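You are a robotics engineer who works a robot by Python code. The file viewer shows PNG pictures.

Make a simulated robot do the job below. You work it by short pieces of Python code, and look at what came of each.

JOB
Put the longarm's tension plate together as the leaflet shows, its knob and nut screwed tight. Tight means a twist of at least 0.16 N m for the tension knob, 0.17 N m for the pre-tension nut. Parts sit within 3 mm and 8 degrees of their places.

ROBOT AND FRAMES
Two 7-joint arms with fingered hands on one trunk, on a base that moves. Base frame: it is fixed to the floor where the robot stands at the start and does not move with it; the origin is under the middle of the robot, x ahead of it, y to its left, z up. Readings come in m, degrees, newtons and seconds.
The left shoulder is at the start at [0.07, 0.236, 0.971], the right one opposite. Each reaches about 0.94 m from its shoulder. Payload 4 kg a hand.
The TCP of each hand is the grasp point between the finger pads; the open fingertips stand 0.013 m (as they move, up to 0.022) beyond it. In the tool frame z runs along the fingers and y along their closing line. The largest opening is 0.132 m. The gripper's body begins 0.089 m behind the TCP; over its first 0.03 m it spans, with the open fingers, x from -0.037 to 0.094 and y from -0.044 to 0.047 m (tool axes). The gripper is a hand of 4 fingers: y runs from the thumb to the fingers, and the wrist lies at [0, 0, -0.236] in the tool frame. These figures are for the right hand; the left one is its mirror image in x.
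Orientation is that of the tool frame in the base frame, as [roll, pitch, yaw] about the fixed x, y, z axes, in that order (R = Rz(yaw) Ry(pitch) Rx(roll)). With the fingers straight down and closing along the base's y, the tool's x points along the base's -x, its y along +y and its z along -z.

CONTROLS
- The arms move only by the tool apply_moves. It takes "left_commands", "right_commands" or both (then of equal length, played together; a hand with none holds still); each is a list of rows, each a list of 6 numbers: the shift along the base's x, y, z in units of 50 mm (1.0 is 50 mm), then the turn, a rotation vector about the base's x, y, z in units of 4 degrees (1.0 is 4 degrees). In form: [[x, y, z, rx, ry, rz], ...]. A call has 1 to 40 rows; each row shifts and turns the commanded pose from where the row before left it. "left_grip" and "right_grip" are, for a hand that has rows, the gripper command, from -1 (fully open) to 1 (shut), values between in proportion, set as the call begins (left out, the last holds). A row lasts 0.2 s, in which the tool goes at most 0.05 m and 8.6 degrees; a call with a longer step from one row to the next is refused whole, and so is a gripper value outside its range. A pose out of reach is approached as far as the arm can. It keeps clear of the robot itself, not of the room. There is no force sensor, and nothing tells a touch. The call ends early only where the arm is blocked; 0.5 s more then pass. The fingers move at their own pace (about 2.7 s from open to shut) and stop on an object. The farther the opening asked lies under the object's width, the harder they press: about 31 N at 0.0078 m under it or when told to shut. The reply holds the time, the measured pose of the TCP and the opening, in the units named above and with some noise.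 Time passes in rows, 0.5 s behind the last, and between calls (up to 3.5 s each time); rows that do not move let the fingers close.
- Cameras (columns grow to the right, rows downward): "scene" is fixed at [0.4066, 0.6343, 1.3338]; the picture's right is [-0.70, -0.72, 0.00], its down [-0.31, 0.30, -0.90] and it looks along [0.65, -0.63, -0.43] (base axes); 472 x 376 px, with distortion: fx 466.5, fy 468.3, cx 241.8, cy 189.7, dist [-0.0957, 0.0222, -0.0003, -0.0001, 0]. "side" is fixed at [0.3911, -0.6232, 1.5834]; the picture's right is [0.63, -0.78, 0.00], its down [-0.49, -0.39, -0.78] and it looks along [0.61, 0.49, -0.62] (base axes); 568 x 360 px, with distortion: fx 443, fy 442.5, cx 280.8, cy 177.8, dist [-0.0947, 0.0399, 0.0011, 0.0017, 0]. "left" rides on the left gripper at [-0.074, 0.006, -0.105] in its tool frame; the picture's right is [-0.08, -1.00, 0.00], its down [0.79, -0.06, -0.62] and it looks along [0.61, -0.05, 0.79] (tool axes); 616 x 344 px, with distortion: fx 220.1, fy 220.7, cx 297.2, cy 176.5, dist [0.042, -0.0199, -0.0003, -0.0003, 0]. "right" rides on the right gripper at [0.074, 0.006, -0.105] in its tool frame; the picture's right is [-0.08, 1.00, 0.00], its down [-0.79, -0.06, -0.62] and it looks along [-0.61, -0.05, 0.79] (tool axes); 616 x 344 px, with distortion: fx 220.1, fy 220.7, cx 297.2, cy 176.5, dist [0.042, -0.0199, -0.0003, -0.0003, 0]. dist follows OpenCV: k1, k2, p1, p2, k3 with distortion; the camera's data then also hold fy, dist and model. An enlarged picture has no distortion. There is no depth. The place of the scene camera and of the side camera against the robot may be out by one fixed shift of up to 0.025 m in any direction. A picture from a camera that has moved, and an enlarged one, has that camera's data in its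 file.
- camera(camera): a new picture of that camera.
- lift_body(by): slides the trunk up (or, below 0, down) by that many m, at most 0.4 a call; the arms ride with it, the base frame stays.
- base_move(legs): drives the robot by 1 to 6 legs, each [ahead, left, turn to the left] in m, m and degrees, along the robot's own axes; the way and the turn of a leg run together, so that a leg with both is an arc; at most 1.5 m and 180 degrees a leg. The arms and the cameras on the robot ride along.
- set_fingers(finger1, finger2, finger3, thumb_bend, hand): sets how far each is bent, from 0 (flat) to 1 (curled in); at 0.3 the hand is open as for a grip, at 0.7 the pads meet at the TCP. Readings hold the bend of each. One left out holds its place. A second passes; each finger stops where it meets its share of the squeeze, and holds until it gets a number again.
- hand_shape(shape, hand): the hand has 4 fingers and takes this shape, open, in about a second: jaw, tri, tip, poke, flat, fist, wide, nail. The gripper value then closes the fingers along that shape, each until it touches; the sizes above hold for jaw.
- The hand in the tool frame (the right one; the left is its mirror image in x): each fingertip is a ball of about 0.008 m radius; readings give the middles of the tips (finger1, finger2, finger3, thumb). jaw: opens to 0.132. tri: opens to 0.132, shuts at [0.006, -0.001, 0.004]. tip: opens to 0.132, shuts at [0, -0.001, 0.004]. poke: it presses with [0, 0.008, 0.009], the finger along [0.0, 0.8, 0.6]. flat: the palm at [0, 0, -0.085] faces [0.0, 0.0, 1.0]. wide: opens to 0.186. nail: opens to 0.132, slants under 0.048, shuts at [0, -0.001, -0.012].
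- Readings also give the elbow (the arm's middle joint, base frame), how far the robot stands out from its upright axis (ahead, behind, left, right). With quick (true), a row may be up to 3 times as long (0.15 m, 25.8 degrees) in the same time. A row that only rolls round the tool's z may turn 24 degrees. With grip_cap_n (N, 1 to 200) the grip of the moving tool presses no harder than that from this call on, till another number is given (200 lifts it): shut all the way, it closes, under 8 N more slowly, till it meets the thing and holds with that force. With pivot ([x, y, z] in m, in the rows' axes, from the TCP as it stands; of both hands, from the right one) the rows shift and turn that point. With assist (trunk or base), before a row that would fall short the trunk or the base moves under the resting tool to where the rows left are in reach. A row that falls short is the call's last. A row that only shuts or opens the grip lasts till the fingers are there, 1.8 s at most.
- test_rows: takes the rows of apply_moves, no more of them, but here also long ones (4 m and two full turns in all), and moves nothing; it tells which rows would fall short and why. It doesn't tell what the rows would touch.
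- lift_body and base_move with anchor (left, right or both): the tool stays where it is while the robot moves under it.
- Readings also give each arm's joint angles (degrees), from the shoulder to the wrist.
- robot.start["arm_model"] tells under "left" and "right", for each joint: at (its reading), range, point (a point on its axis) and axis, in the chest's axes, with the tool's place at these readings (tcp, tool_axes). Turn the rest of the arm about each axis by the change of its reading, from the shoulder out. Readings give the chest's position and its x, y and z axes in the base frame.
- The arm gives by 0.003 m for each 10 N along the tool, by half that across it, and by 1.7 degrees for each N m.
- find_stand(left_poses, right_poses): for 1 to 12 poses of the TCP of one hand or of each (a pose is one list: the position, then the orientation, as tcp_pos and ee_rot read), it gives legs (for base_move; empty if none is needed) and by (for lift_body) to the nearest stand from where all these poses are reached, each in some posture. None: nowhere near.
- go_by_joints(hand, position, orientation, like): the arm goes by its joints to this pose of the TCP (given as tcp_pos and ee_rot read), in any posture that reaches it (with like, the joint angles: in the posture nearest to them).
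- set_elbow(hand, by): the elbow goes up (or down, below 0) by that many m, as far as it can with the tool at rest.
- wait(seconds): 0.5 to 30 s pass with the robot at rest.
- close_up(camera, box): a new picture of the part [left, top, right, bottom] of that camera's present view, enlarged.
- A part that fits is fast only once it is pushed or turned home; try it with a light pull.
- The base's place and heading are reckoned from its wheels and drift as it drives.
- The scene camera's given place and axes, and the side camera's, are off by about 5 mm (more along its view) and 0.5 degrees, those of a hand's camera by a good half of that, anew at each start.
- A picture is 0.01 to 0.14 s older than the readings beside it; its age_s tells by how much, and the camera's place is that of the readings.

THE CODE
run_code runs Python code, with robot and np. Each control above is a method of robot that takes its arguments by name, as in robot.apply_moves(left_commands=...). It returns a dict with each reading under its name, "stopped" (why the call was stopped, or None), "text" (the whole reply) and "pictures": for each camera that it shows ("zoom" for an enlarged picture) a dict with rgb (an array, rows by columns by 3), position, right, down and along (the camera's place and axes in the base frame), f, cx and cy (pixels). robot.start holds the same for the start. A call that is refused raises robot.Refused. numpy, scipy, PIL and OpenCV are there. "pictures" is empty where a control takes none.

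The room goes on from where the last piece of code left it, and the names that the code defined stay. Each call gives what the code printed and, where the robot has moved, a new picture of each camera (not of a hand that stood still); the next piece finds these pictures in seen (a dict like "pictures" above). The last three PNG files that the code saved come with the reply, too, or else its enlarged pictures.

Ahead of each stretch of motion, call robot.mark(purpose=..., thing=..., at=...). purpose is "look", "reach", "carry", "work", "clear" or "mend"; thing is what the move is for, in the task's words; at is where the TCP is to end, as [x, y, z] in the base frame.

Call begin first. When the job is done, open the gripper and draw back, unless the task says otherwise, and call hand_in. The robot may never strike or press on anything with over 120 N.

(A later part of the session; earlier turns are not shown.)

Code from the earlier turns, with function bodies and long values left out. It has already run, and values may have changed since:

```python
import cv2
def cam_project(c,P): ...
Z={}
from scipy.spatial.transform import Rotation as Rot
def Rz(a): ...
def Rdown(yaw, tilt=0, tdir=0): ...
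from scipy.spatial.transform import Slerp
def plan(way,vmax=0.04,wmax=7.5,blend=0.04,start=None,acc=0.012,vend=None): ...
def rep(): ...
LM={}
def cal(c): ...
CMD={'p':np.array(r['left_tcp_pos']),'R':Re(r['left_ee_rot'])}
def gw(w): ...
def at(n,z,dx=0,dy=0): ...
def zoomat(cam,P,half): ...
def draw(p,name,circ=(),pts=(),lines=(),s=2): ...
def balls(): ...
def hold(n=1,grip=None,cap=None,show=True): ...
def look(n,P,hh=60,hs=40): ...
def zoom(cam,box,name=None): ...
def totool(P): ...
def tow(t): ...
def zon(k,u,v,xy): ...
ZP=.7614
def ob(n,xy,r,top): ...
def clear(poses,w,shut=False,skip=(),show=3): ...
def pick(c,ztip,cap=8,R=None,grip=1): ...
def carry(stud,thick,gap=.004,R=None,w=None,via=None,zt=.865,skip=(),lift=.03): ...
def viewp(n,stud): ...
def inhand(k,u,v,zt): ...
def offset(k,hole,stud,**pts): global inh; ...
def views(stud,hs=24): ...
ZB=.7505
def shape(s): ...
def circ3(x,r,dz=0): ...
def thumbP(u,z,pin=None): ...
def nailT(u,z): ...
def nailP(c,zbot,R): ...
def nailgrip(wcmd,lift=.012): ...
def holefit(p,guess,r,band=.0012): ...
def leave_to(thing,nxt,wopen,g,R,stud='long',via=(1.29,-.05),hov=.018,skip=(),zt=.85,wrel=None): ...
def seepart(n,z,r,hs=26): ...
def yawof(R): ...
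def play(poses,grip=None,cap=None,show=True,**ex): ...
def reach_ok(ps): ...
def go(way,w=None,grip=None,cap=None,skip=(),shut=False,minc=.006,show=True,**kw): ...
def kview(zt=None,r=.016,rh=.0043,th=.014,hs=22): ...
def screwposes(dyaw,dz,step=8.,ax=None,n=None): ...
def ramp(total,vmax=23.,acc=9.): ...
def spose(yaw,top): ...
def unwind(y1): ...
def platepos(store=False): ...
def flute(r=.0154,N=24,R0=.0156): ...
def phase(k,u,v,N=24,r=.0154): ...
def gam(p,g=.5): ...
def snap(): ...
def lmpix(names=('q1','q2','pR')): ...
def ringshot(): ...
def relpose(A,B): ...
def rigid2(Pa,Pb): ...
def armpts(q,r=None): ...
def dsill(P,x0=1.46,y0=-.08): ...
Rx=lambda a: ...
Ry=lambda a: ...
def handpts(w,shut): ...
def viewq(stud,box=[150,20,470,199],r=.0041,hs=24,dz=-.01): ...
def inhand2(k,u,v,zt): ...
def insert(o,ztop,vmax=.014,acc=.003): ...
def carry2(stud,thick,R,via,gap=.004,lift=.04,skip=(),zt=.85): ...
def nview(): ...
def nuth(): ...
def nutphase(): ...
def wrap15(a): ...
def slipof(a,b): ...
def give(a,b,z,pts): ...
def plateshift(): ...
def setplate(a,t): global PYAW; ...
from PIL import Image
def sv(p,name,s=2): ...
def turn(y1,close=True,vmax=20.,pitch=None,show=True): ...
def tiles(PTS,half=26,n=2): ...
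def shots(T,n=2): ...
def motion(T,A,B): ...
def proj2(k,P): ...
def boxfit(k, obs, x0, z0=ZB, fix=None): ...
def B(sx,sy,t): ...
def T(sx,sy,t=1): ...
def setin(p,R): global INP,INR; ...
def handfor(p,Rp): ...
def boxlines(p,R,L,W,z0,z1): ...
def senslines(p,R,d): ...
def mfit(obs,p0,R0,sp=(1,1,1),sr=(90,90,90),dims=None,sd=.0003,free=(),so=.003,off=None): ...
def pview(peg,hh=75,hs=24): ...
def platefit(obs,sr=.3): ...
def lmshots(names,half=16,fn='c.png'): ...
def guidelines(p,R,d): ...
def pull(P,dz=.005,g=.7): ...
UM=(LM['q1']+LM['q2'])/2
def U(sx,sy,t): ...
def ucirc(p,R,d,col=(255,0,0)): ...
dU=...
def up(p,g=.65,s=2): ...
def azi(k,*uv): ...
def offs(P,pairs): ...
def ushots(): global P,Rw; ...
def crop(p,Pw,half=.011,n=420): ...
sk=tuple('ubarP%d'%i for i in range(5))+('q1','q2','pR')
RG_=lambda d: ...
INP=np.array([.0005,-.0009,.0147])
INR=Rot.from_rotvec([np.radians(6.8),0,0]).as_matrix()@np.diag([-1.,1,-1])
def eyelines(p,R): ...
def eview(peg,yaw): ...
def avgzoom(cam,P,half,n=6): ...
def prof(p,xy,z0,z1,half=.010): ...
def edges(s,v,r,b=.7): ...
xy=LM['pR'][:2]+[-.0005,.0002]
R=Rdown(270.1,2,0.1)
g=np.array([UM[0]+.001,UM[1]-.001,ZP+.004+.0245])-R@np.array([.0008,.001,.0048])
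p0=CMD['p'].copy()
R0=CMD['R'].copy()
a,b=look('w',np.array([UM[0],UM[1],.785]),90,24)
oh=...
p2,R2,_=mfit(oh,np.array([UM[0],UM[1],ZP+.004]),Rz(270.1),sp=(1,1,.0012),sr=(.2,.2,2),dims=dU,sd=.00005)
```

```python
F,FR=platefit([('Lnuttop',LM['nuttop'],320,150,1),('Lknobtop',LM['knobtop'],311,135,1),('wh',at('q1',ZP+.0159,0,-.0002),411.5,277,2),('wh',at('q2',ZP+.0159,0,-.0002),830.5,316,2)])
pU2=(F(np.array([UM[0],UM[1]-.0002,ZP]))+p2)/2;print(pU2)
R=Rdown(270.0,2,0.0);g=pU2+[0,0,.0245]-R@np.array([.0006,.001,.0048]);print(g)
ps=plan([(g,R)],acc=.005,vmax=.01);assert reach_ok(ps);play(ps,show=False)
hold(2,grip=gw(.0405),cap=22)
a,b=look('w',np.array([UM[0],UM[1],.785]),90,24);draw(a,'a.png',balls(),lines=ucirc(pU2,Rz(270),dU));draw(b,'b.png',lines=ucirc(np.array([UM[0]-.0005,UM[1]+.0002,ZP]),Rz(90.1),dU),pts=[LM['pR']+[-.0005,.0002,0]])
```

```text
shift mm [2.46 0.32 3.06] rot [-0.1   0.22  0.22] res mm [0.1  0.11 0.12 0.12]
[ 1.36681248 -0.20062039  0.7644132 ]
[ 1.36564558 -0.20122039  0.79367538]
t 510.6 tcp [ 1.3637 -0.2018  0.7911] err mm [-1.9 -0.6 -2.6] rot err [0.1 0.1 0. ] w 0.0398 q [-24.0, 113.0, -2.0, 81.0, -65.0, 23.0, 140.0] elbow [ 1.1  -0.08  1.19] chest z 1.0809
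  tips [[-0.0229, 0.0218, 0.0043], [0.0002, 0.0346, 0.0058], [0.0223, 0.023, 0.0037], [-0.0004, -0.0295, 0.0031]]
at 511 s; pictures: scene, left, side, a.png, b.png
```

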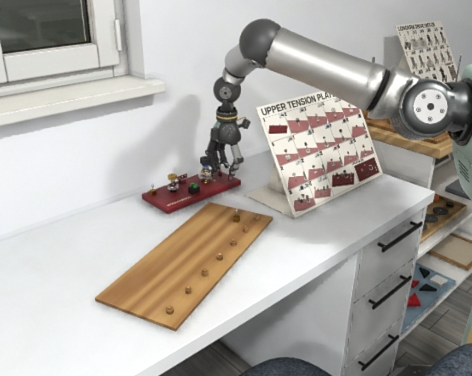

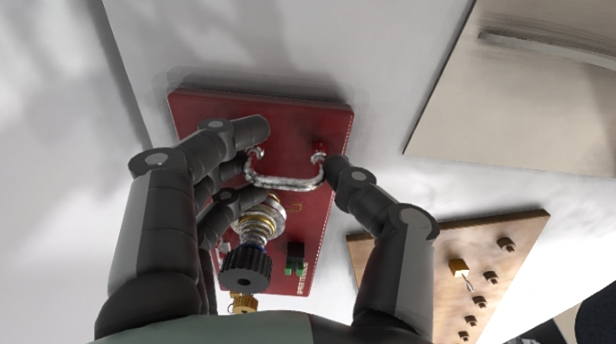

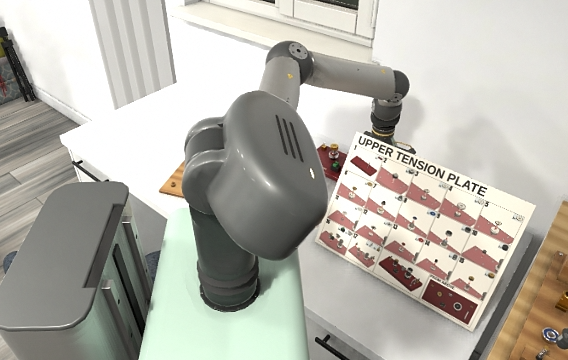

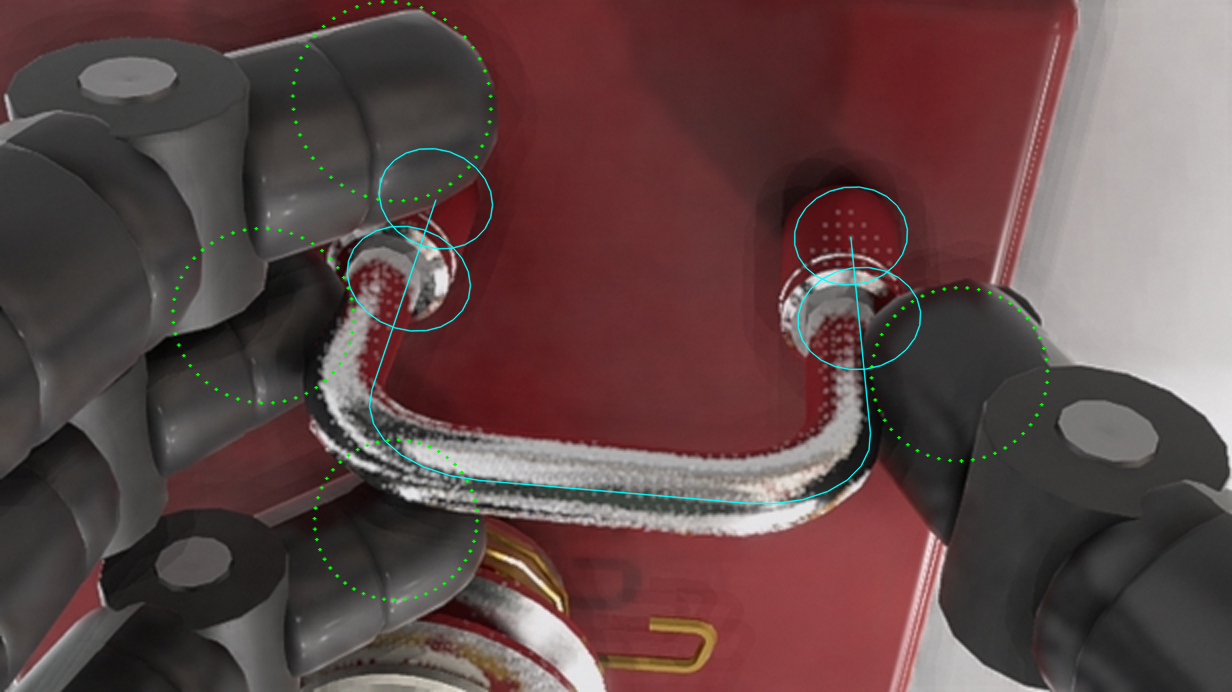

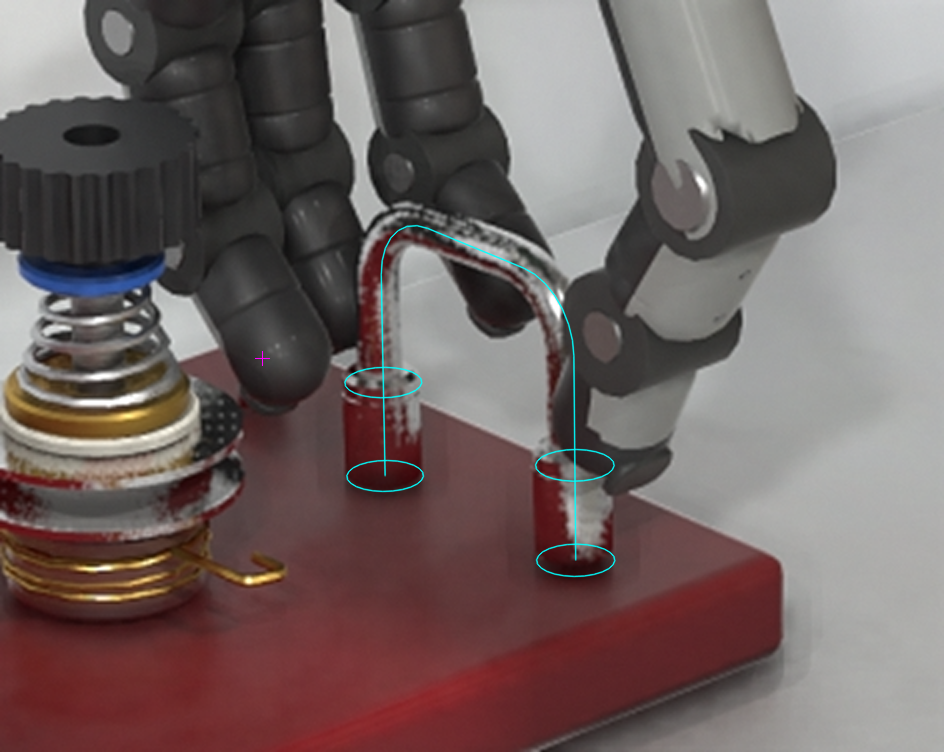

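```python
setin(pU2+[.001,0,.0005],Rz(270))
p0=CMD['p'].copy();R0=CMD['R'].copy();pm=p0+[.012,-.03,.036]
ps=plan([(p0+[0,0,.024],R0),(pm,R0)],acc=.006,vmax=.02,blend=.008)
Rr=[R0@Rz(180*t) for t in ramp(180,22,8)];print(round(yawof(Rr[3])),round(yawof(Rr[-1])))
ps+=[(pm,r) for r in Rr]
pt,Rt=handfor(np.array([UM[0]+.0025,UM[1]-.0005,LM['q1'][2]+.0095]),Rz(90))
ps+=plan([(pt+[0,0,.01],Rt),(pt,Rt)],start=ps[-1],acc=.007,vmax=.02,blend=.008)
print(len(ps),clear(ps,.04,False,sk));assert clear(ps,.04,False,sk)[0][1]>4 and reach_ok(ps)
robot.mark(purpose='mend',thing='U-bar',at=pt.round(4).tolist())
play(ps);F=lambda P:np.array(P)+[.0025,-.0005,.0045]
ushots()
```

```text
in hand [0.0006 0.0012 0.0288] axes [[-1.0, 0.0, 0.0], [0.0, 0.999, 0.035], [-0.0, 0.035, -0.999]]
210 90
22 [('Lstack', 6.8, 'f'), ('Lstack2', 11.9, 'f'), ('long', 23.9, 'f')]
t 515.5 tcp [ 1.3682 -0.2008  0.8074] err mm [-1.  -0.3 -3. ] rot err [-0.3  0.1 -0.2] w 0.0427 q [-32.0, 134.0, -26.0, 82.0, -27.0, 45.0, -20.0] elbow [ 1.1  -0.17  1.26] chest z 1.0814
  tips [[-0.023, 0.0263, 0.0047], [-0.0002, 0.0334, 0.0047], [0.0224, 0.0271, 0.0057], [0.0003, -0.0306, 0.0045]]
at 515 s; pictures: scene, left, side, a.png, c.png, b.png
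```

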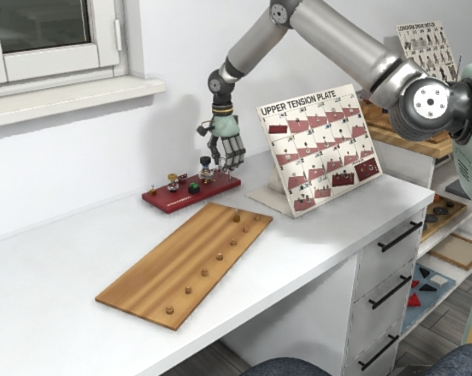

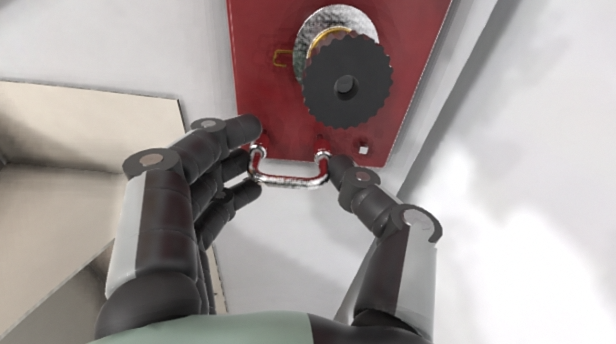

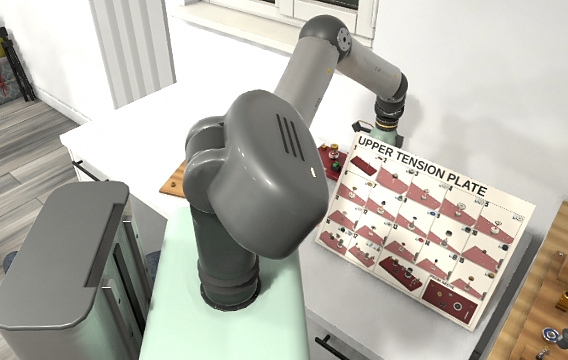

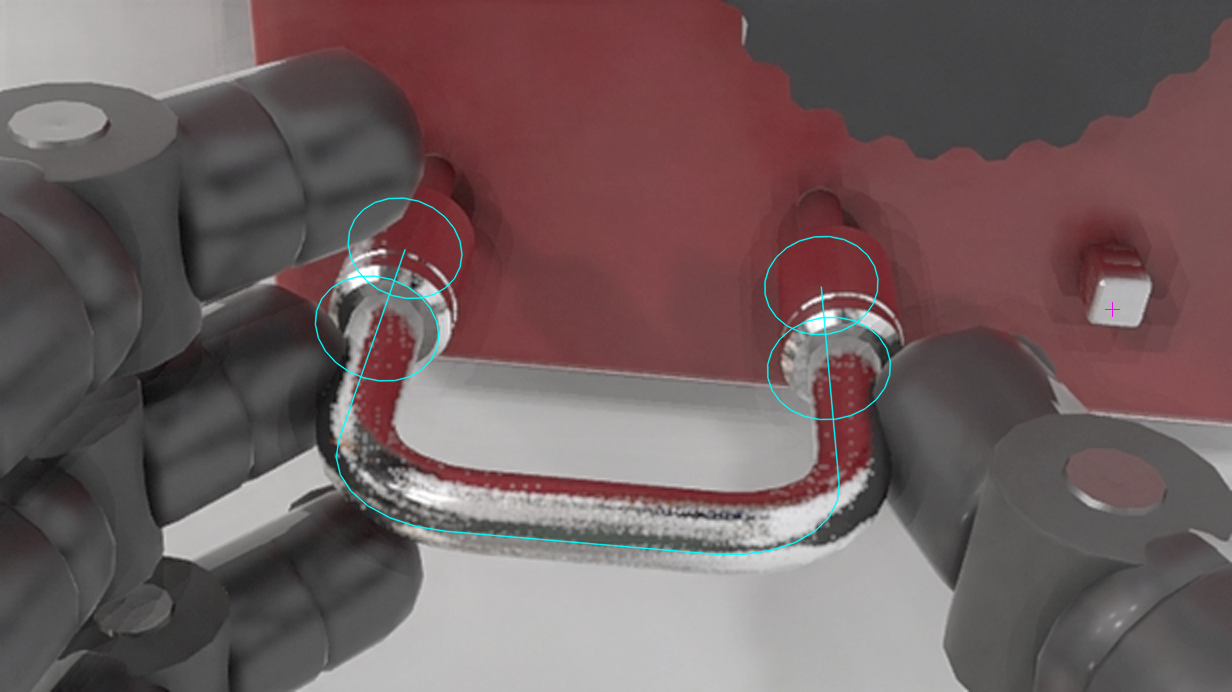

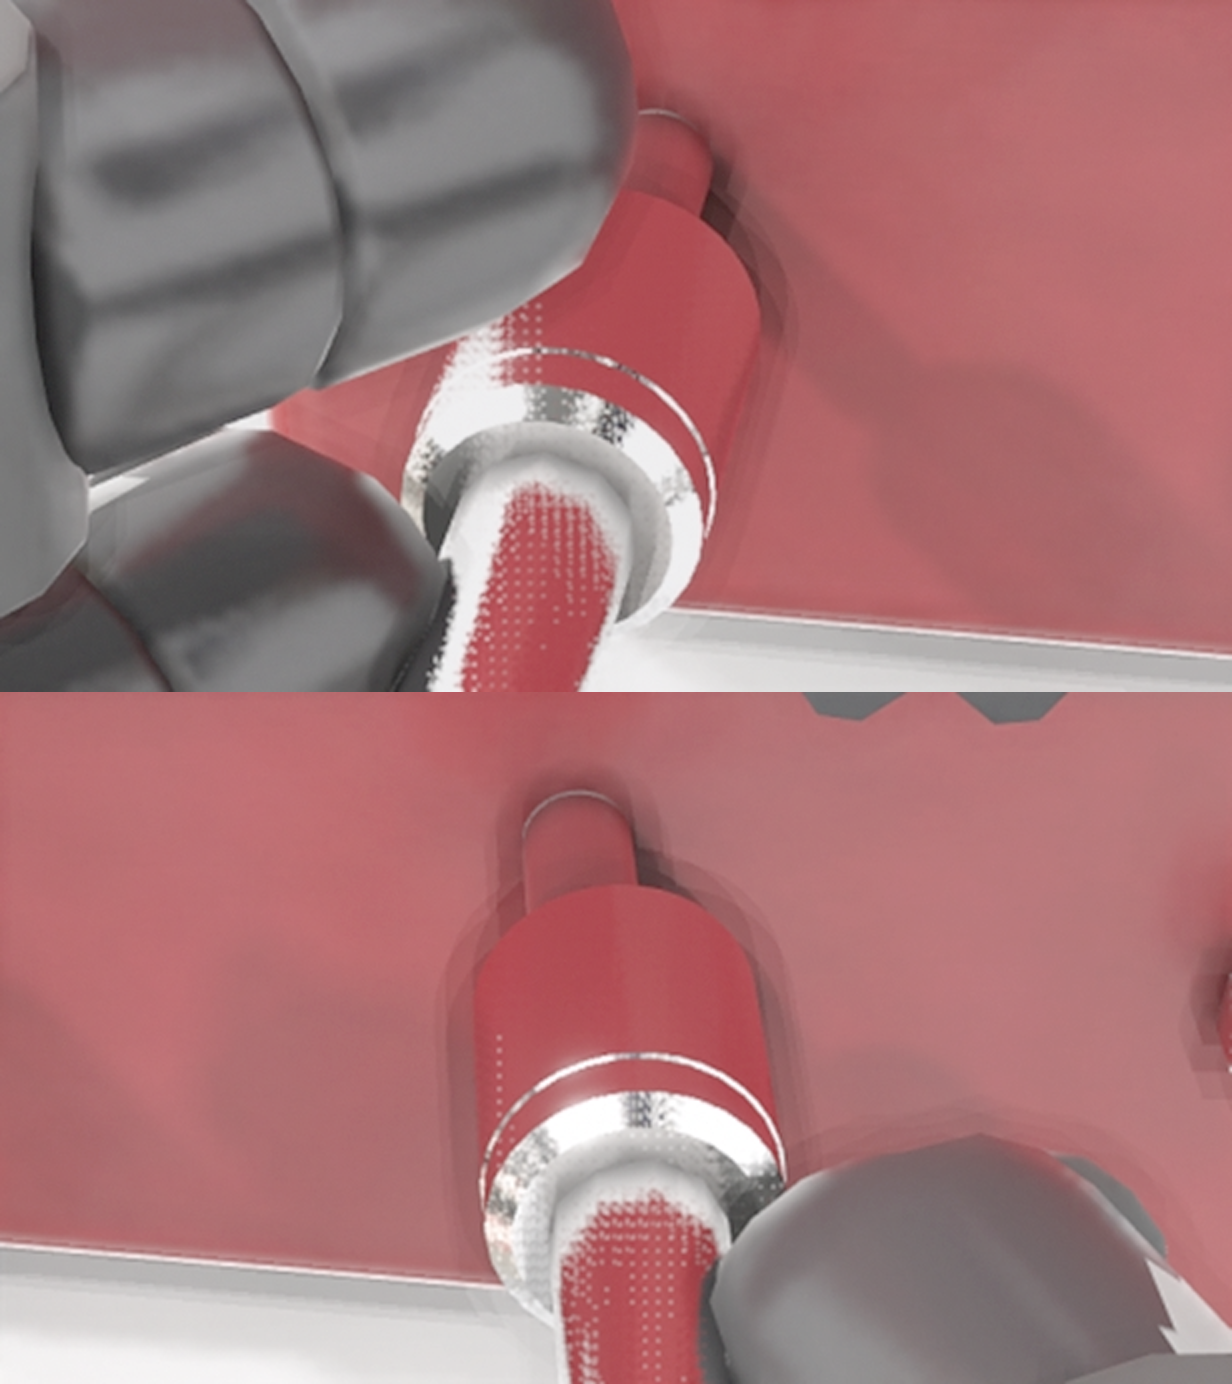

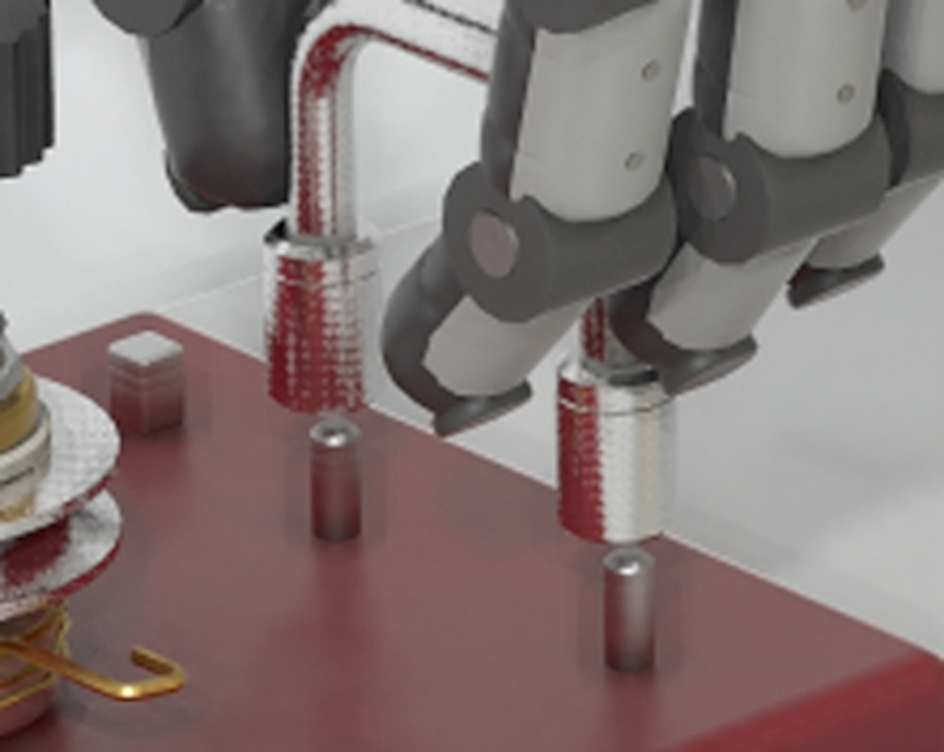

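```python
print(offs(F(LM['q1']),[('f1',[(524,170),(636,170)],[(475,315),(757,315)]),('ps2',[(311,480),(360,480)],[(267,380),(384,380)])]))
print(offs(F(LM['q2']),[('ps2',[(604,610),(654,610)],[(558,510),(678,510)])]))
F,FR=platefit([('f2',at('q2',ZP,0,.0025),660,111,2),('f1',at('q1',ZP,0,.0025),581,99,2),('ph',LM['pR'],1118,300,2)])
o=UM-F(UM)+[-.0003,.0004,0]
oh=[('f2',U(0,1,1),552,512),('f1',U(0,-1,1),636,526),('f1',U(1,-1,0),621,193),('ph',U(0,0,2),604,523)]
os_=[('ps2',U(0,-1,0),325.5,389),('ps2',U(0,1,0),618,519),('ps2',U(0,-1,1),322,241),('ps2',U(0,1,1),617,370)]
p2,R2,_=mfit(oh+os_,tow(INP),CMD['R']@INR,sr=(3,3,3),dims=dU,sd=.00005,off={'ps2':o},free=('ps2',),so=.0003)
for q,sy in (('q1',-1),('q2',1)):print(q,((p2+R2@np.array([0,sy*.02195,0])-F(LM[q]))*1e3).round(2))
```

```text
f1 normal [0.97 0.23] off 0.87 widths 5.03 11.86
ps2 normal [0.66 0.76] off 0.81 widths 4.95 11.78
[0.8  0.38]
ps2 normal [0.67 0.74] off 0.99 widths 4.95 11.84
[0.67 0.73]
shift mm [3.03 0.08 3.8 ] rot [-0.03  0.02  0.16] res mm [0.06 0.2  0.16]
pos [ 1.3682 -0.2005  0.7806] yaw 89.5 lean xy [0.5 0.6] dims [43.9  6.  15.9 44.9] sig [0.07 0.15 0.24 0.28 0.23 0.17] rms 2.82 {'ps2': array([ 0. ,  0.2, -0.2])}
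q1 [ 0.64 -0.18  4.54]
q2 [0.59 0.4  4.88]
at 515 s; pictures: none, as the robot has not moved
```

```python
p2=F(UM)+np.array([.0007,.00035,.0047]);setin(p2,R2)
pt,Rt=handfor(F(UM)+[0,0,.001],FR@Rz(90.1))
robot.mark(purpose='mend',thing='U-bar',at=(pt-[0,0,.0215]).round(4).tolist())
ps=plan([(pt,Rt)],acc=.003,vmax=.003,wmax=3)+[(pt-[0,0,z],Rt) for z in (.0015,.0035,.006,.009,.012,.015,.018,.0203,.0215)];assert reach_ok(ps);play(ps)
def ucheck():
    Z['un']=avgzoom('scene',np.array([UM[0]+.01,UM[1],.782]),18,4)
    for q in ('q1','q2'):
        xy=LM[q][:2]+[-.0005,.0002];print(q,'foot low',edges(*prof(Z['un'],xy,ZP+.002,ZP+.007),6.))
    print('pR',edges(*prof(Z['un'],LM['pR'][:2]+[-.0005,.0002],ZP+.002,ZP+.006),3.9))
    draw(gam(Z['un'],.8),'b.png',lines=ucirc(np.array([UM[0]-.0005,UM[1]+.0002,ZP]),Rz(90.1),dU))
    Z['ph']=zoomat('left',tow(INP)+[0,0,.019],90);draw(gam(Z['ph'],.7),'a.png',pts=[F(LM['pR'])])
ucheck()
```

```text
in hand [-0.0003 -0.0001  0.0298] axes [[-1.0, -0.008, -0.011], [-0.009, 1.0, 0.027], [0.011, 0.027, -1.0]]
t 518.2 tcp [ 1.3685 -0.2034  0.7871] err mm [ 0.2 -2.2  1.9] rot err [-0.1 -0.4  0.1] w 0.0417 q [-34.0, 132.0, -24.0, 82.0, -27.0, 42.0, -19.0] elbow [ 1.1  -0.17  1.25] chest z 1.0818
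  tips [[-0.0231, 0.0244, 0.0039], [-0.0002, 0.0334, 0.0047], [0.0231, 0.0252, 0.0052], [0.0003, -0.0296, 0.0034]]
q1 foot low (0.16, 11.09)
q2 foot low (-0.3, 11.84)
pR (0.2, 7.67)
at 518 s; pictures: scene, left, side, b.png, a.png
```

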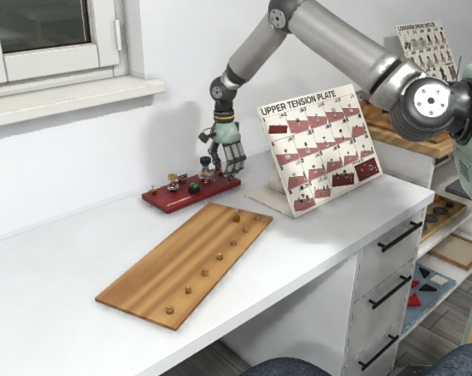

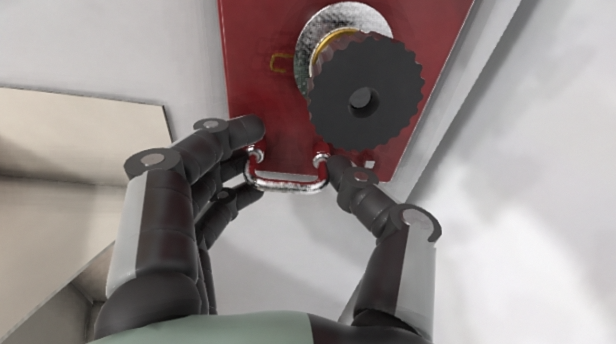

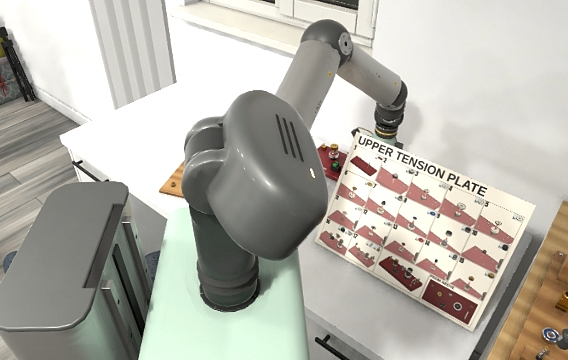

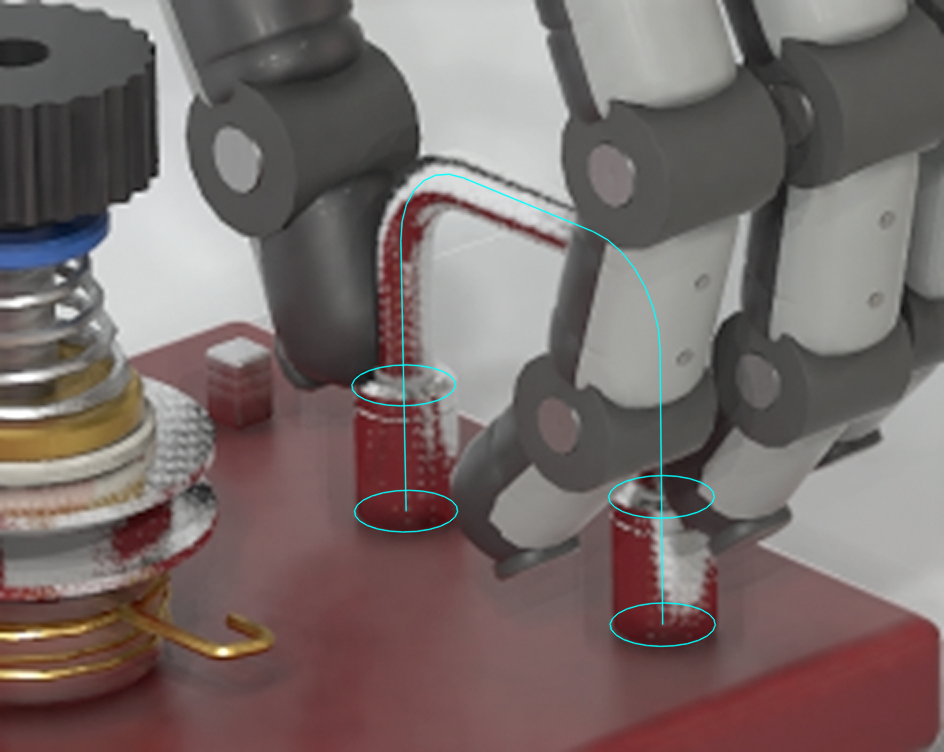

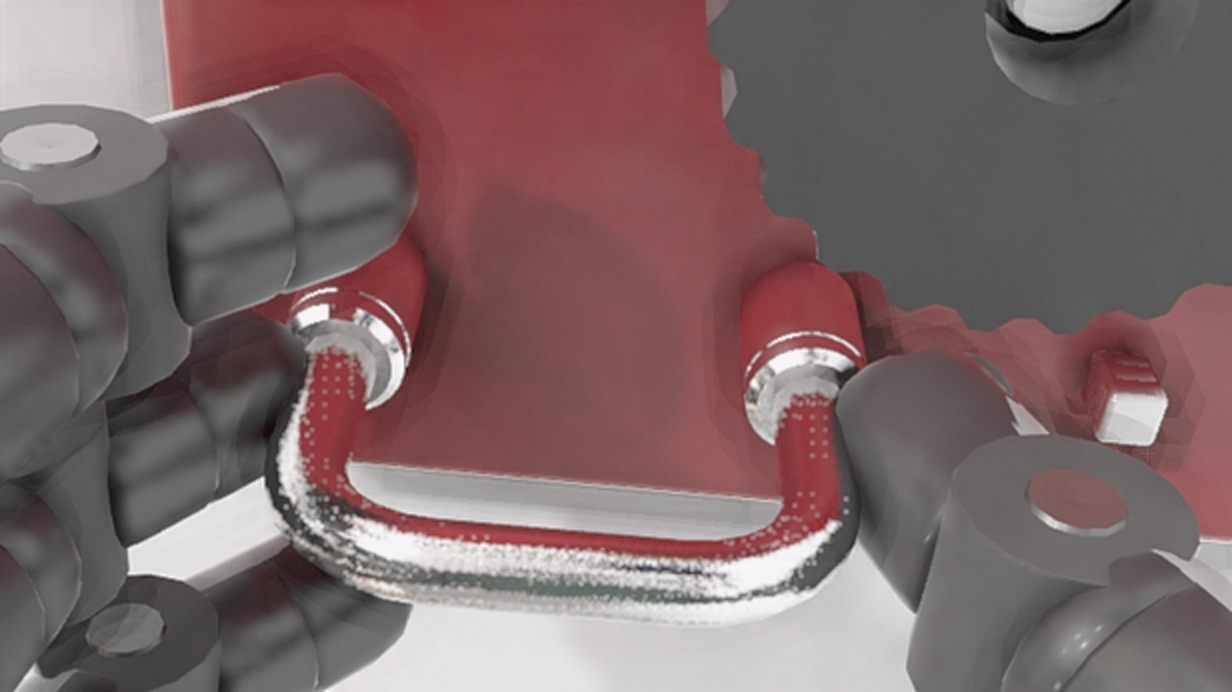

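```python
p0=CMD['p'].copy();R0=CMD['R'].copy();cv=tow([0,0,.005+.0055])
def rock(a,dz):
    Q=Ry(a);return cv+Q@(p0-cv)-[0,0,dz],Q@R0
ps=[rock(*x) for x in ((1,.002),(2.5,.004),(2.5,.004),(0,.004),(-2.5,.004),(-2.5,.004),(0,.003))];assert reach_ok(ps);play(ps)
ucheck()
```

```text
t 520.1 tcp [ 1.3676 -0.2048  0.7813] err mm [-0.7 -3.6 -0.9] rot err [-0.3 -0.3 -0.2] w 0.0422 q [-34.0, 132.0, -24.0, 82.0, -27.0, 42.0, -19.0] elbow [ 1.11 -0.16  1.25] chest z 1.0812
  tips [[-0.0226, 0.0228, 0.0036], [-0.0001, 0.0349, 0.0062], [0.0233, 0.0233, 0.0045], [0.0002, -0.0323, 0.0041]]
q1 foot low (0.01, 12.01)
q2 foot low (-0.01, 11.92)
pR (0.21, 7.65)
at 520 s; pictures: scene, left, side, b.png, a.png
```

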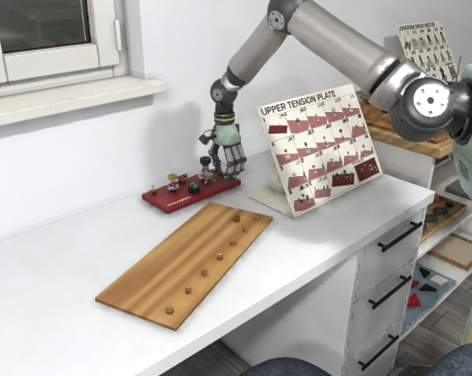

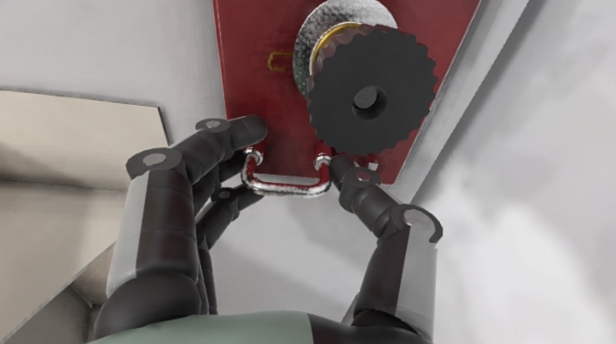

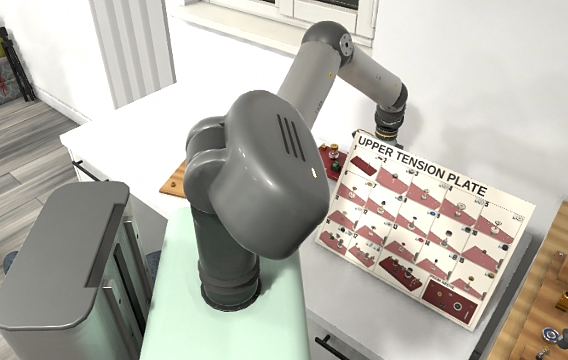

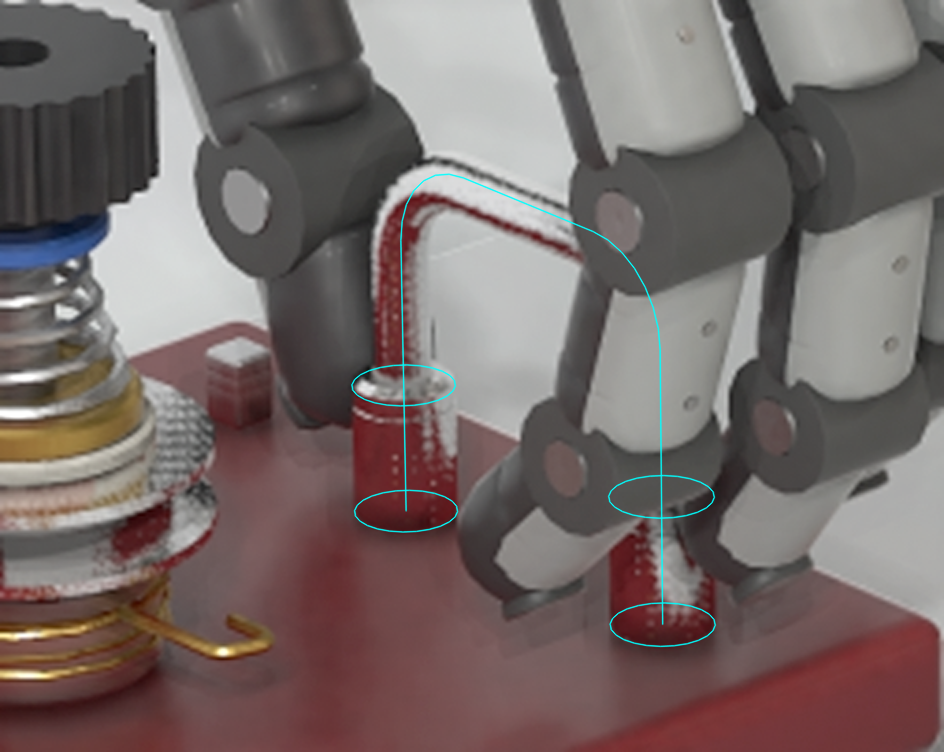

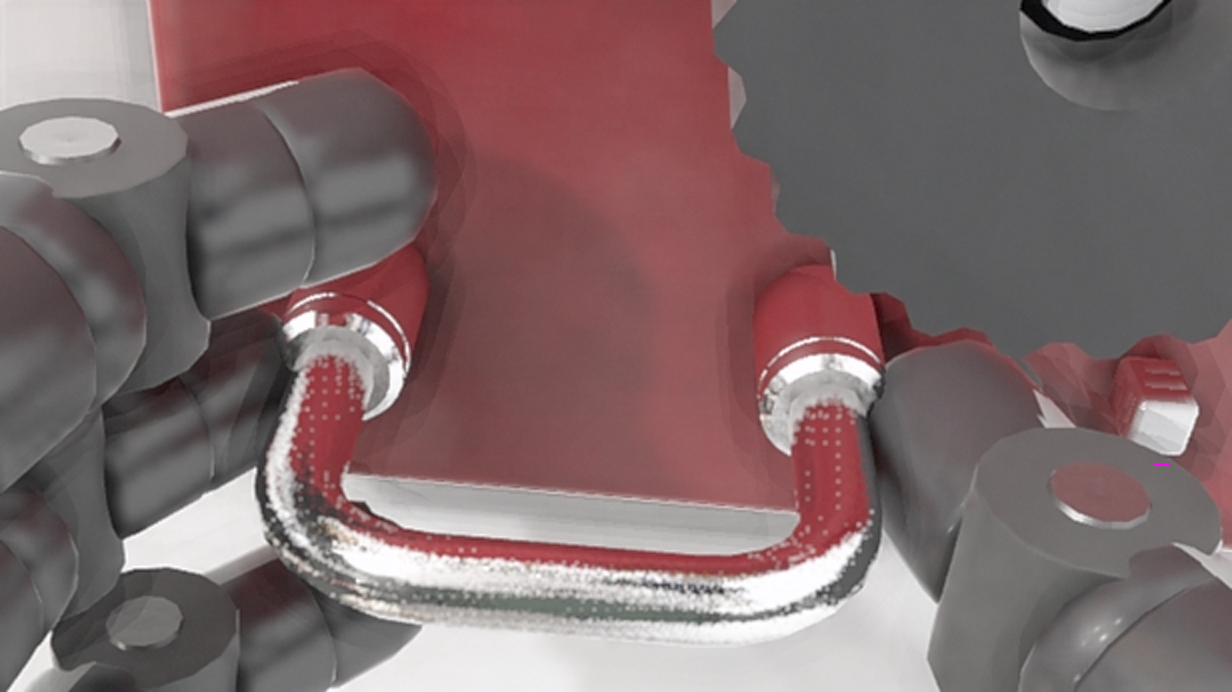

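```python
u=cam_project(cal(robot.camera(camera='scene')['pictures']['scene']),np.array([UM[0],UM[1],.78]))[0];bx=[int(x) for x in np.r_[u-[15,12],u+[15,12]]]
A_=zoom('scene',bx);p0=CMD['p'].copy()
play([(p0+[0,-.0028*a,z],CMD['R']) for a,z in ((.7,.0012),(1,.003),(1,.005))])
B_=zoom('scene',bx);d=np.clip(128+2*(B_['rgb'].astype(int)-A_['rgb']),0,255).astype(np.uint8)
ucheck()
Image.fromarray(np.hstack([gam(A_,.7)['rgb'],gam(B_,.7)['rgb'],d])).save('c.png')
```

```text
t 521.2 tcp [ 1.3674 -0.206   0.7832] err mm [-0.9 -2.  -4. ] rot err [-0.3 -0.2 -0.1] w 0.0414 q [-34.0, 132.0, -24.0, 82.0, -27.0, 42.0, -19.0] elbow [ 1.1  -0.17  1.25] chest z 1.0815
  tips [[-0.0231, 0.0232, 0.0046], [-0.0002, 0.0335, 0.0057], [0.0233, 0.0233, 0.0045], [0.0002, -0.0323, 0.0041]]
q1 foot low (-0.31, 12.05)
q2 foot low (-0.23, 11.96)
pR (0.21, 7.67)
at 521 s; pictures: scene, left, side, b.png, a.png, c.png
```

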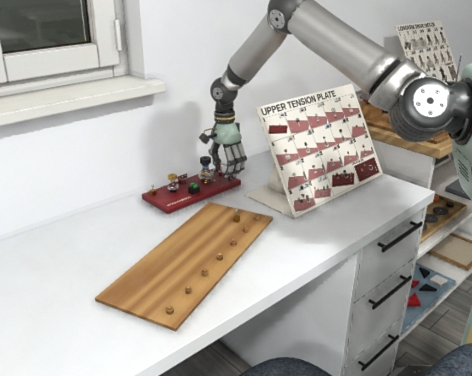

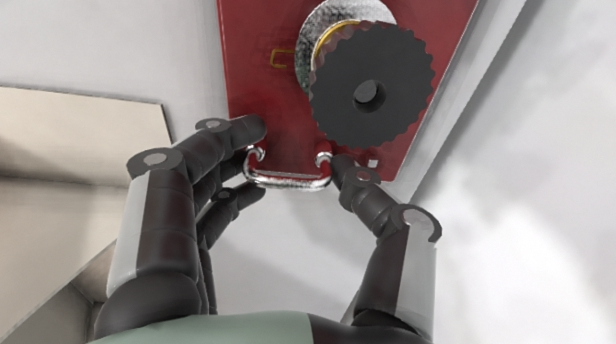

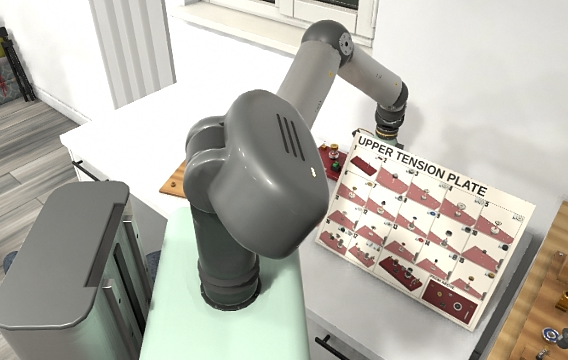

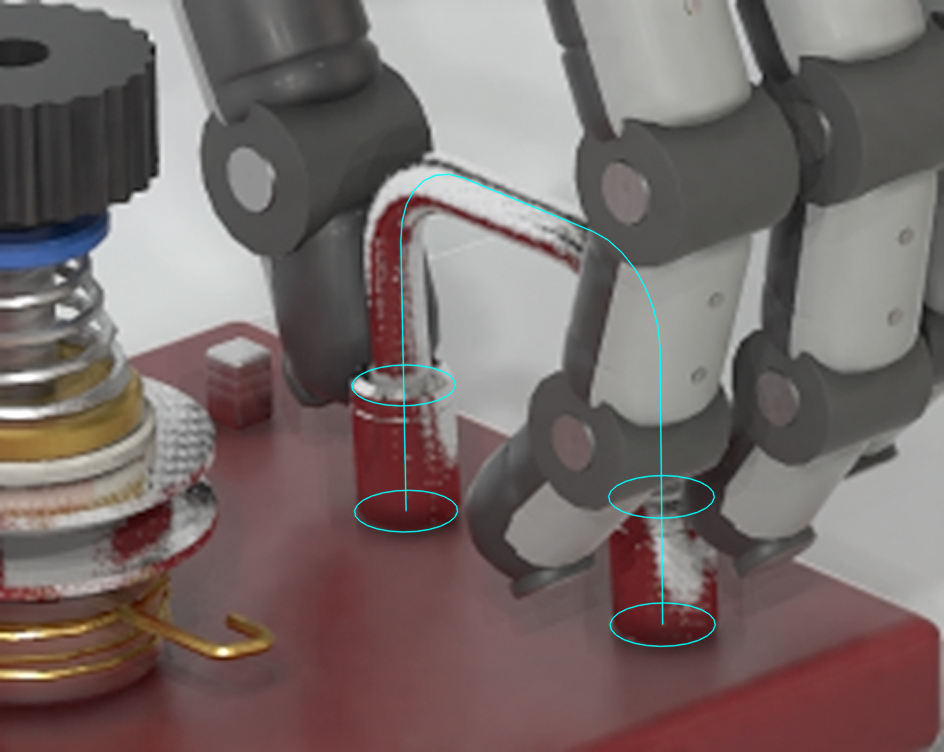

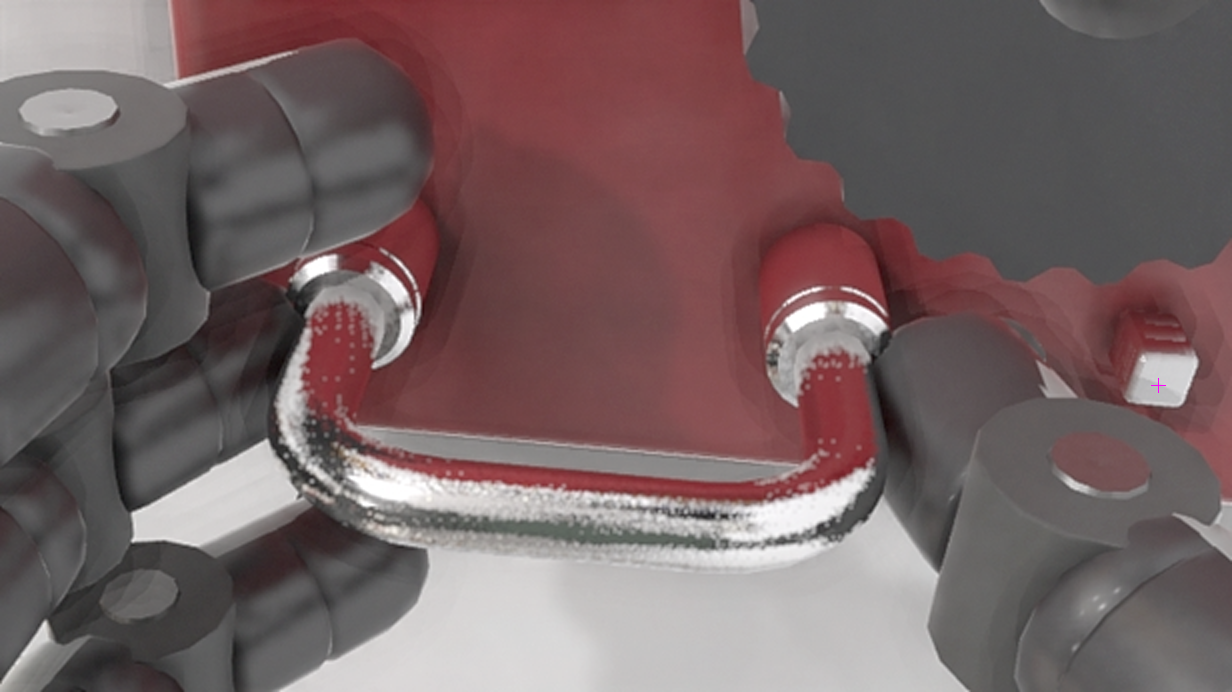

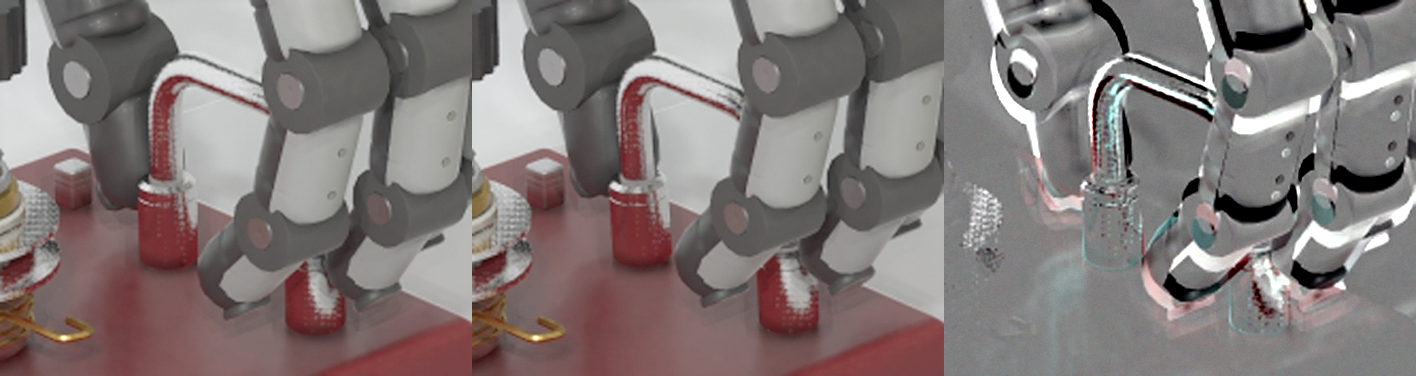

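```python
robot.mark(purpose='clear',thing='U-bar',at=(CMD['p']+[0,0,.06]).round(4).tolist())
hold(1,grip=gw(.056),cap=12,show=False)
LM['eyeB']=np.array([1.1655,-.0590,ZB]);R=Rdown(109.8,3,199.8)
p0=CMD['p'].copy();R0=CMD['R'].copy();sl=Slerp([0,1],Rot.from_matrix([R0,R]))
robot.mark(purpose='reach',thing='eyelet',at=[1.1655,-.059,.770])
way=[(p0+[0,0,.085],R0),(np.array([1.30,-.11,.872]),sl(.3).as_matrix()),(at('eyeB',.85),R),(at('eyeB',.812),R)]
go(way,w=.058,skip=sk,blend=.03,minc=.005,show=False)
shape('tip');rep()
a,b=look('w',at('eyeB',.768),60,20);draw(a,'a.png');draw(b,'b.png')
Z['un']=avgzoom('scene',np.array([UM[0]+.01,UM[1],.782]),18,4);draw(gam(Z['un'],.8),'c.png',lines=ucirc(np.array([UM[0]-.0005,UM[1]+.0002,ZP]),Rz(90.1),dU))
```

```text
rows 13 clear [('Lstack2', 23.2, 'th'), ('eye2', 24.4, 'f'), ('leaflet', 25.9, 'f')]
t 527.4 tcp [ 1.1652 -0.0595  0.8104] err mm [-0.3 -0.5 -1.6] rot err [ 0.  -0.  -0.1] w 0.1321 q [24.0, 136.0, -66.0, 118.0, -45.0, 25.0, -20.0] elbow [0.95 0.01 1.29] chest z 1.0814
  tips [[-0.0228, 0.0975, -0.0079], [-0.0003, 0.073, 0.0059], [0.0233, 0.0975, -0.0073], [-0.0001, -0.0741, 0.0047]]
at 527 s; pictures: scene, left, side, a.png, b.png, c.png
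```

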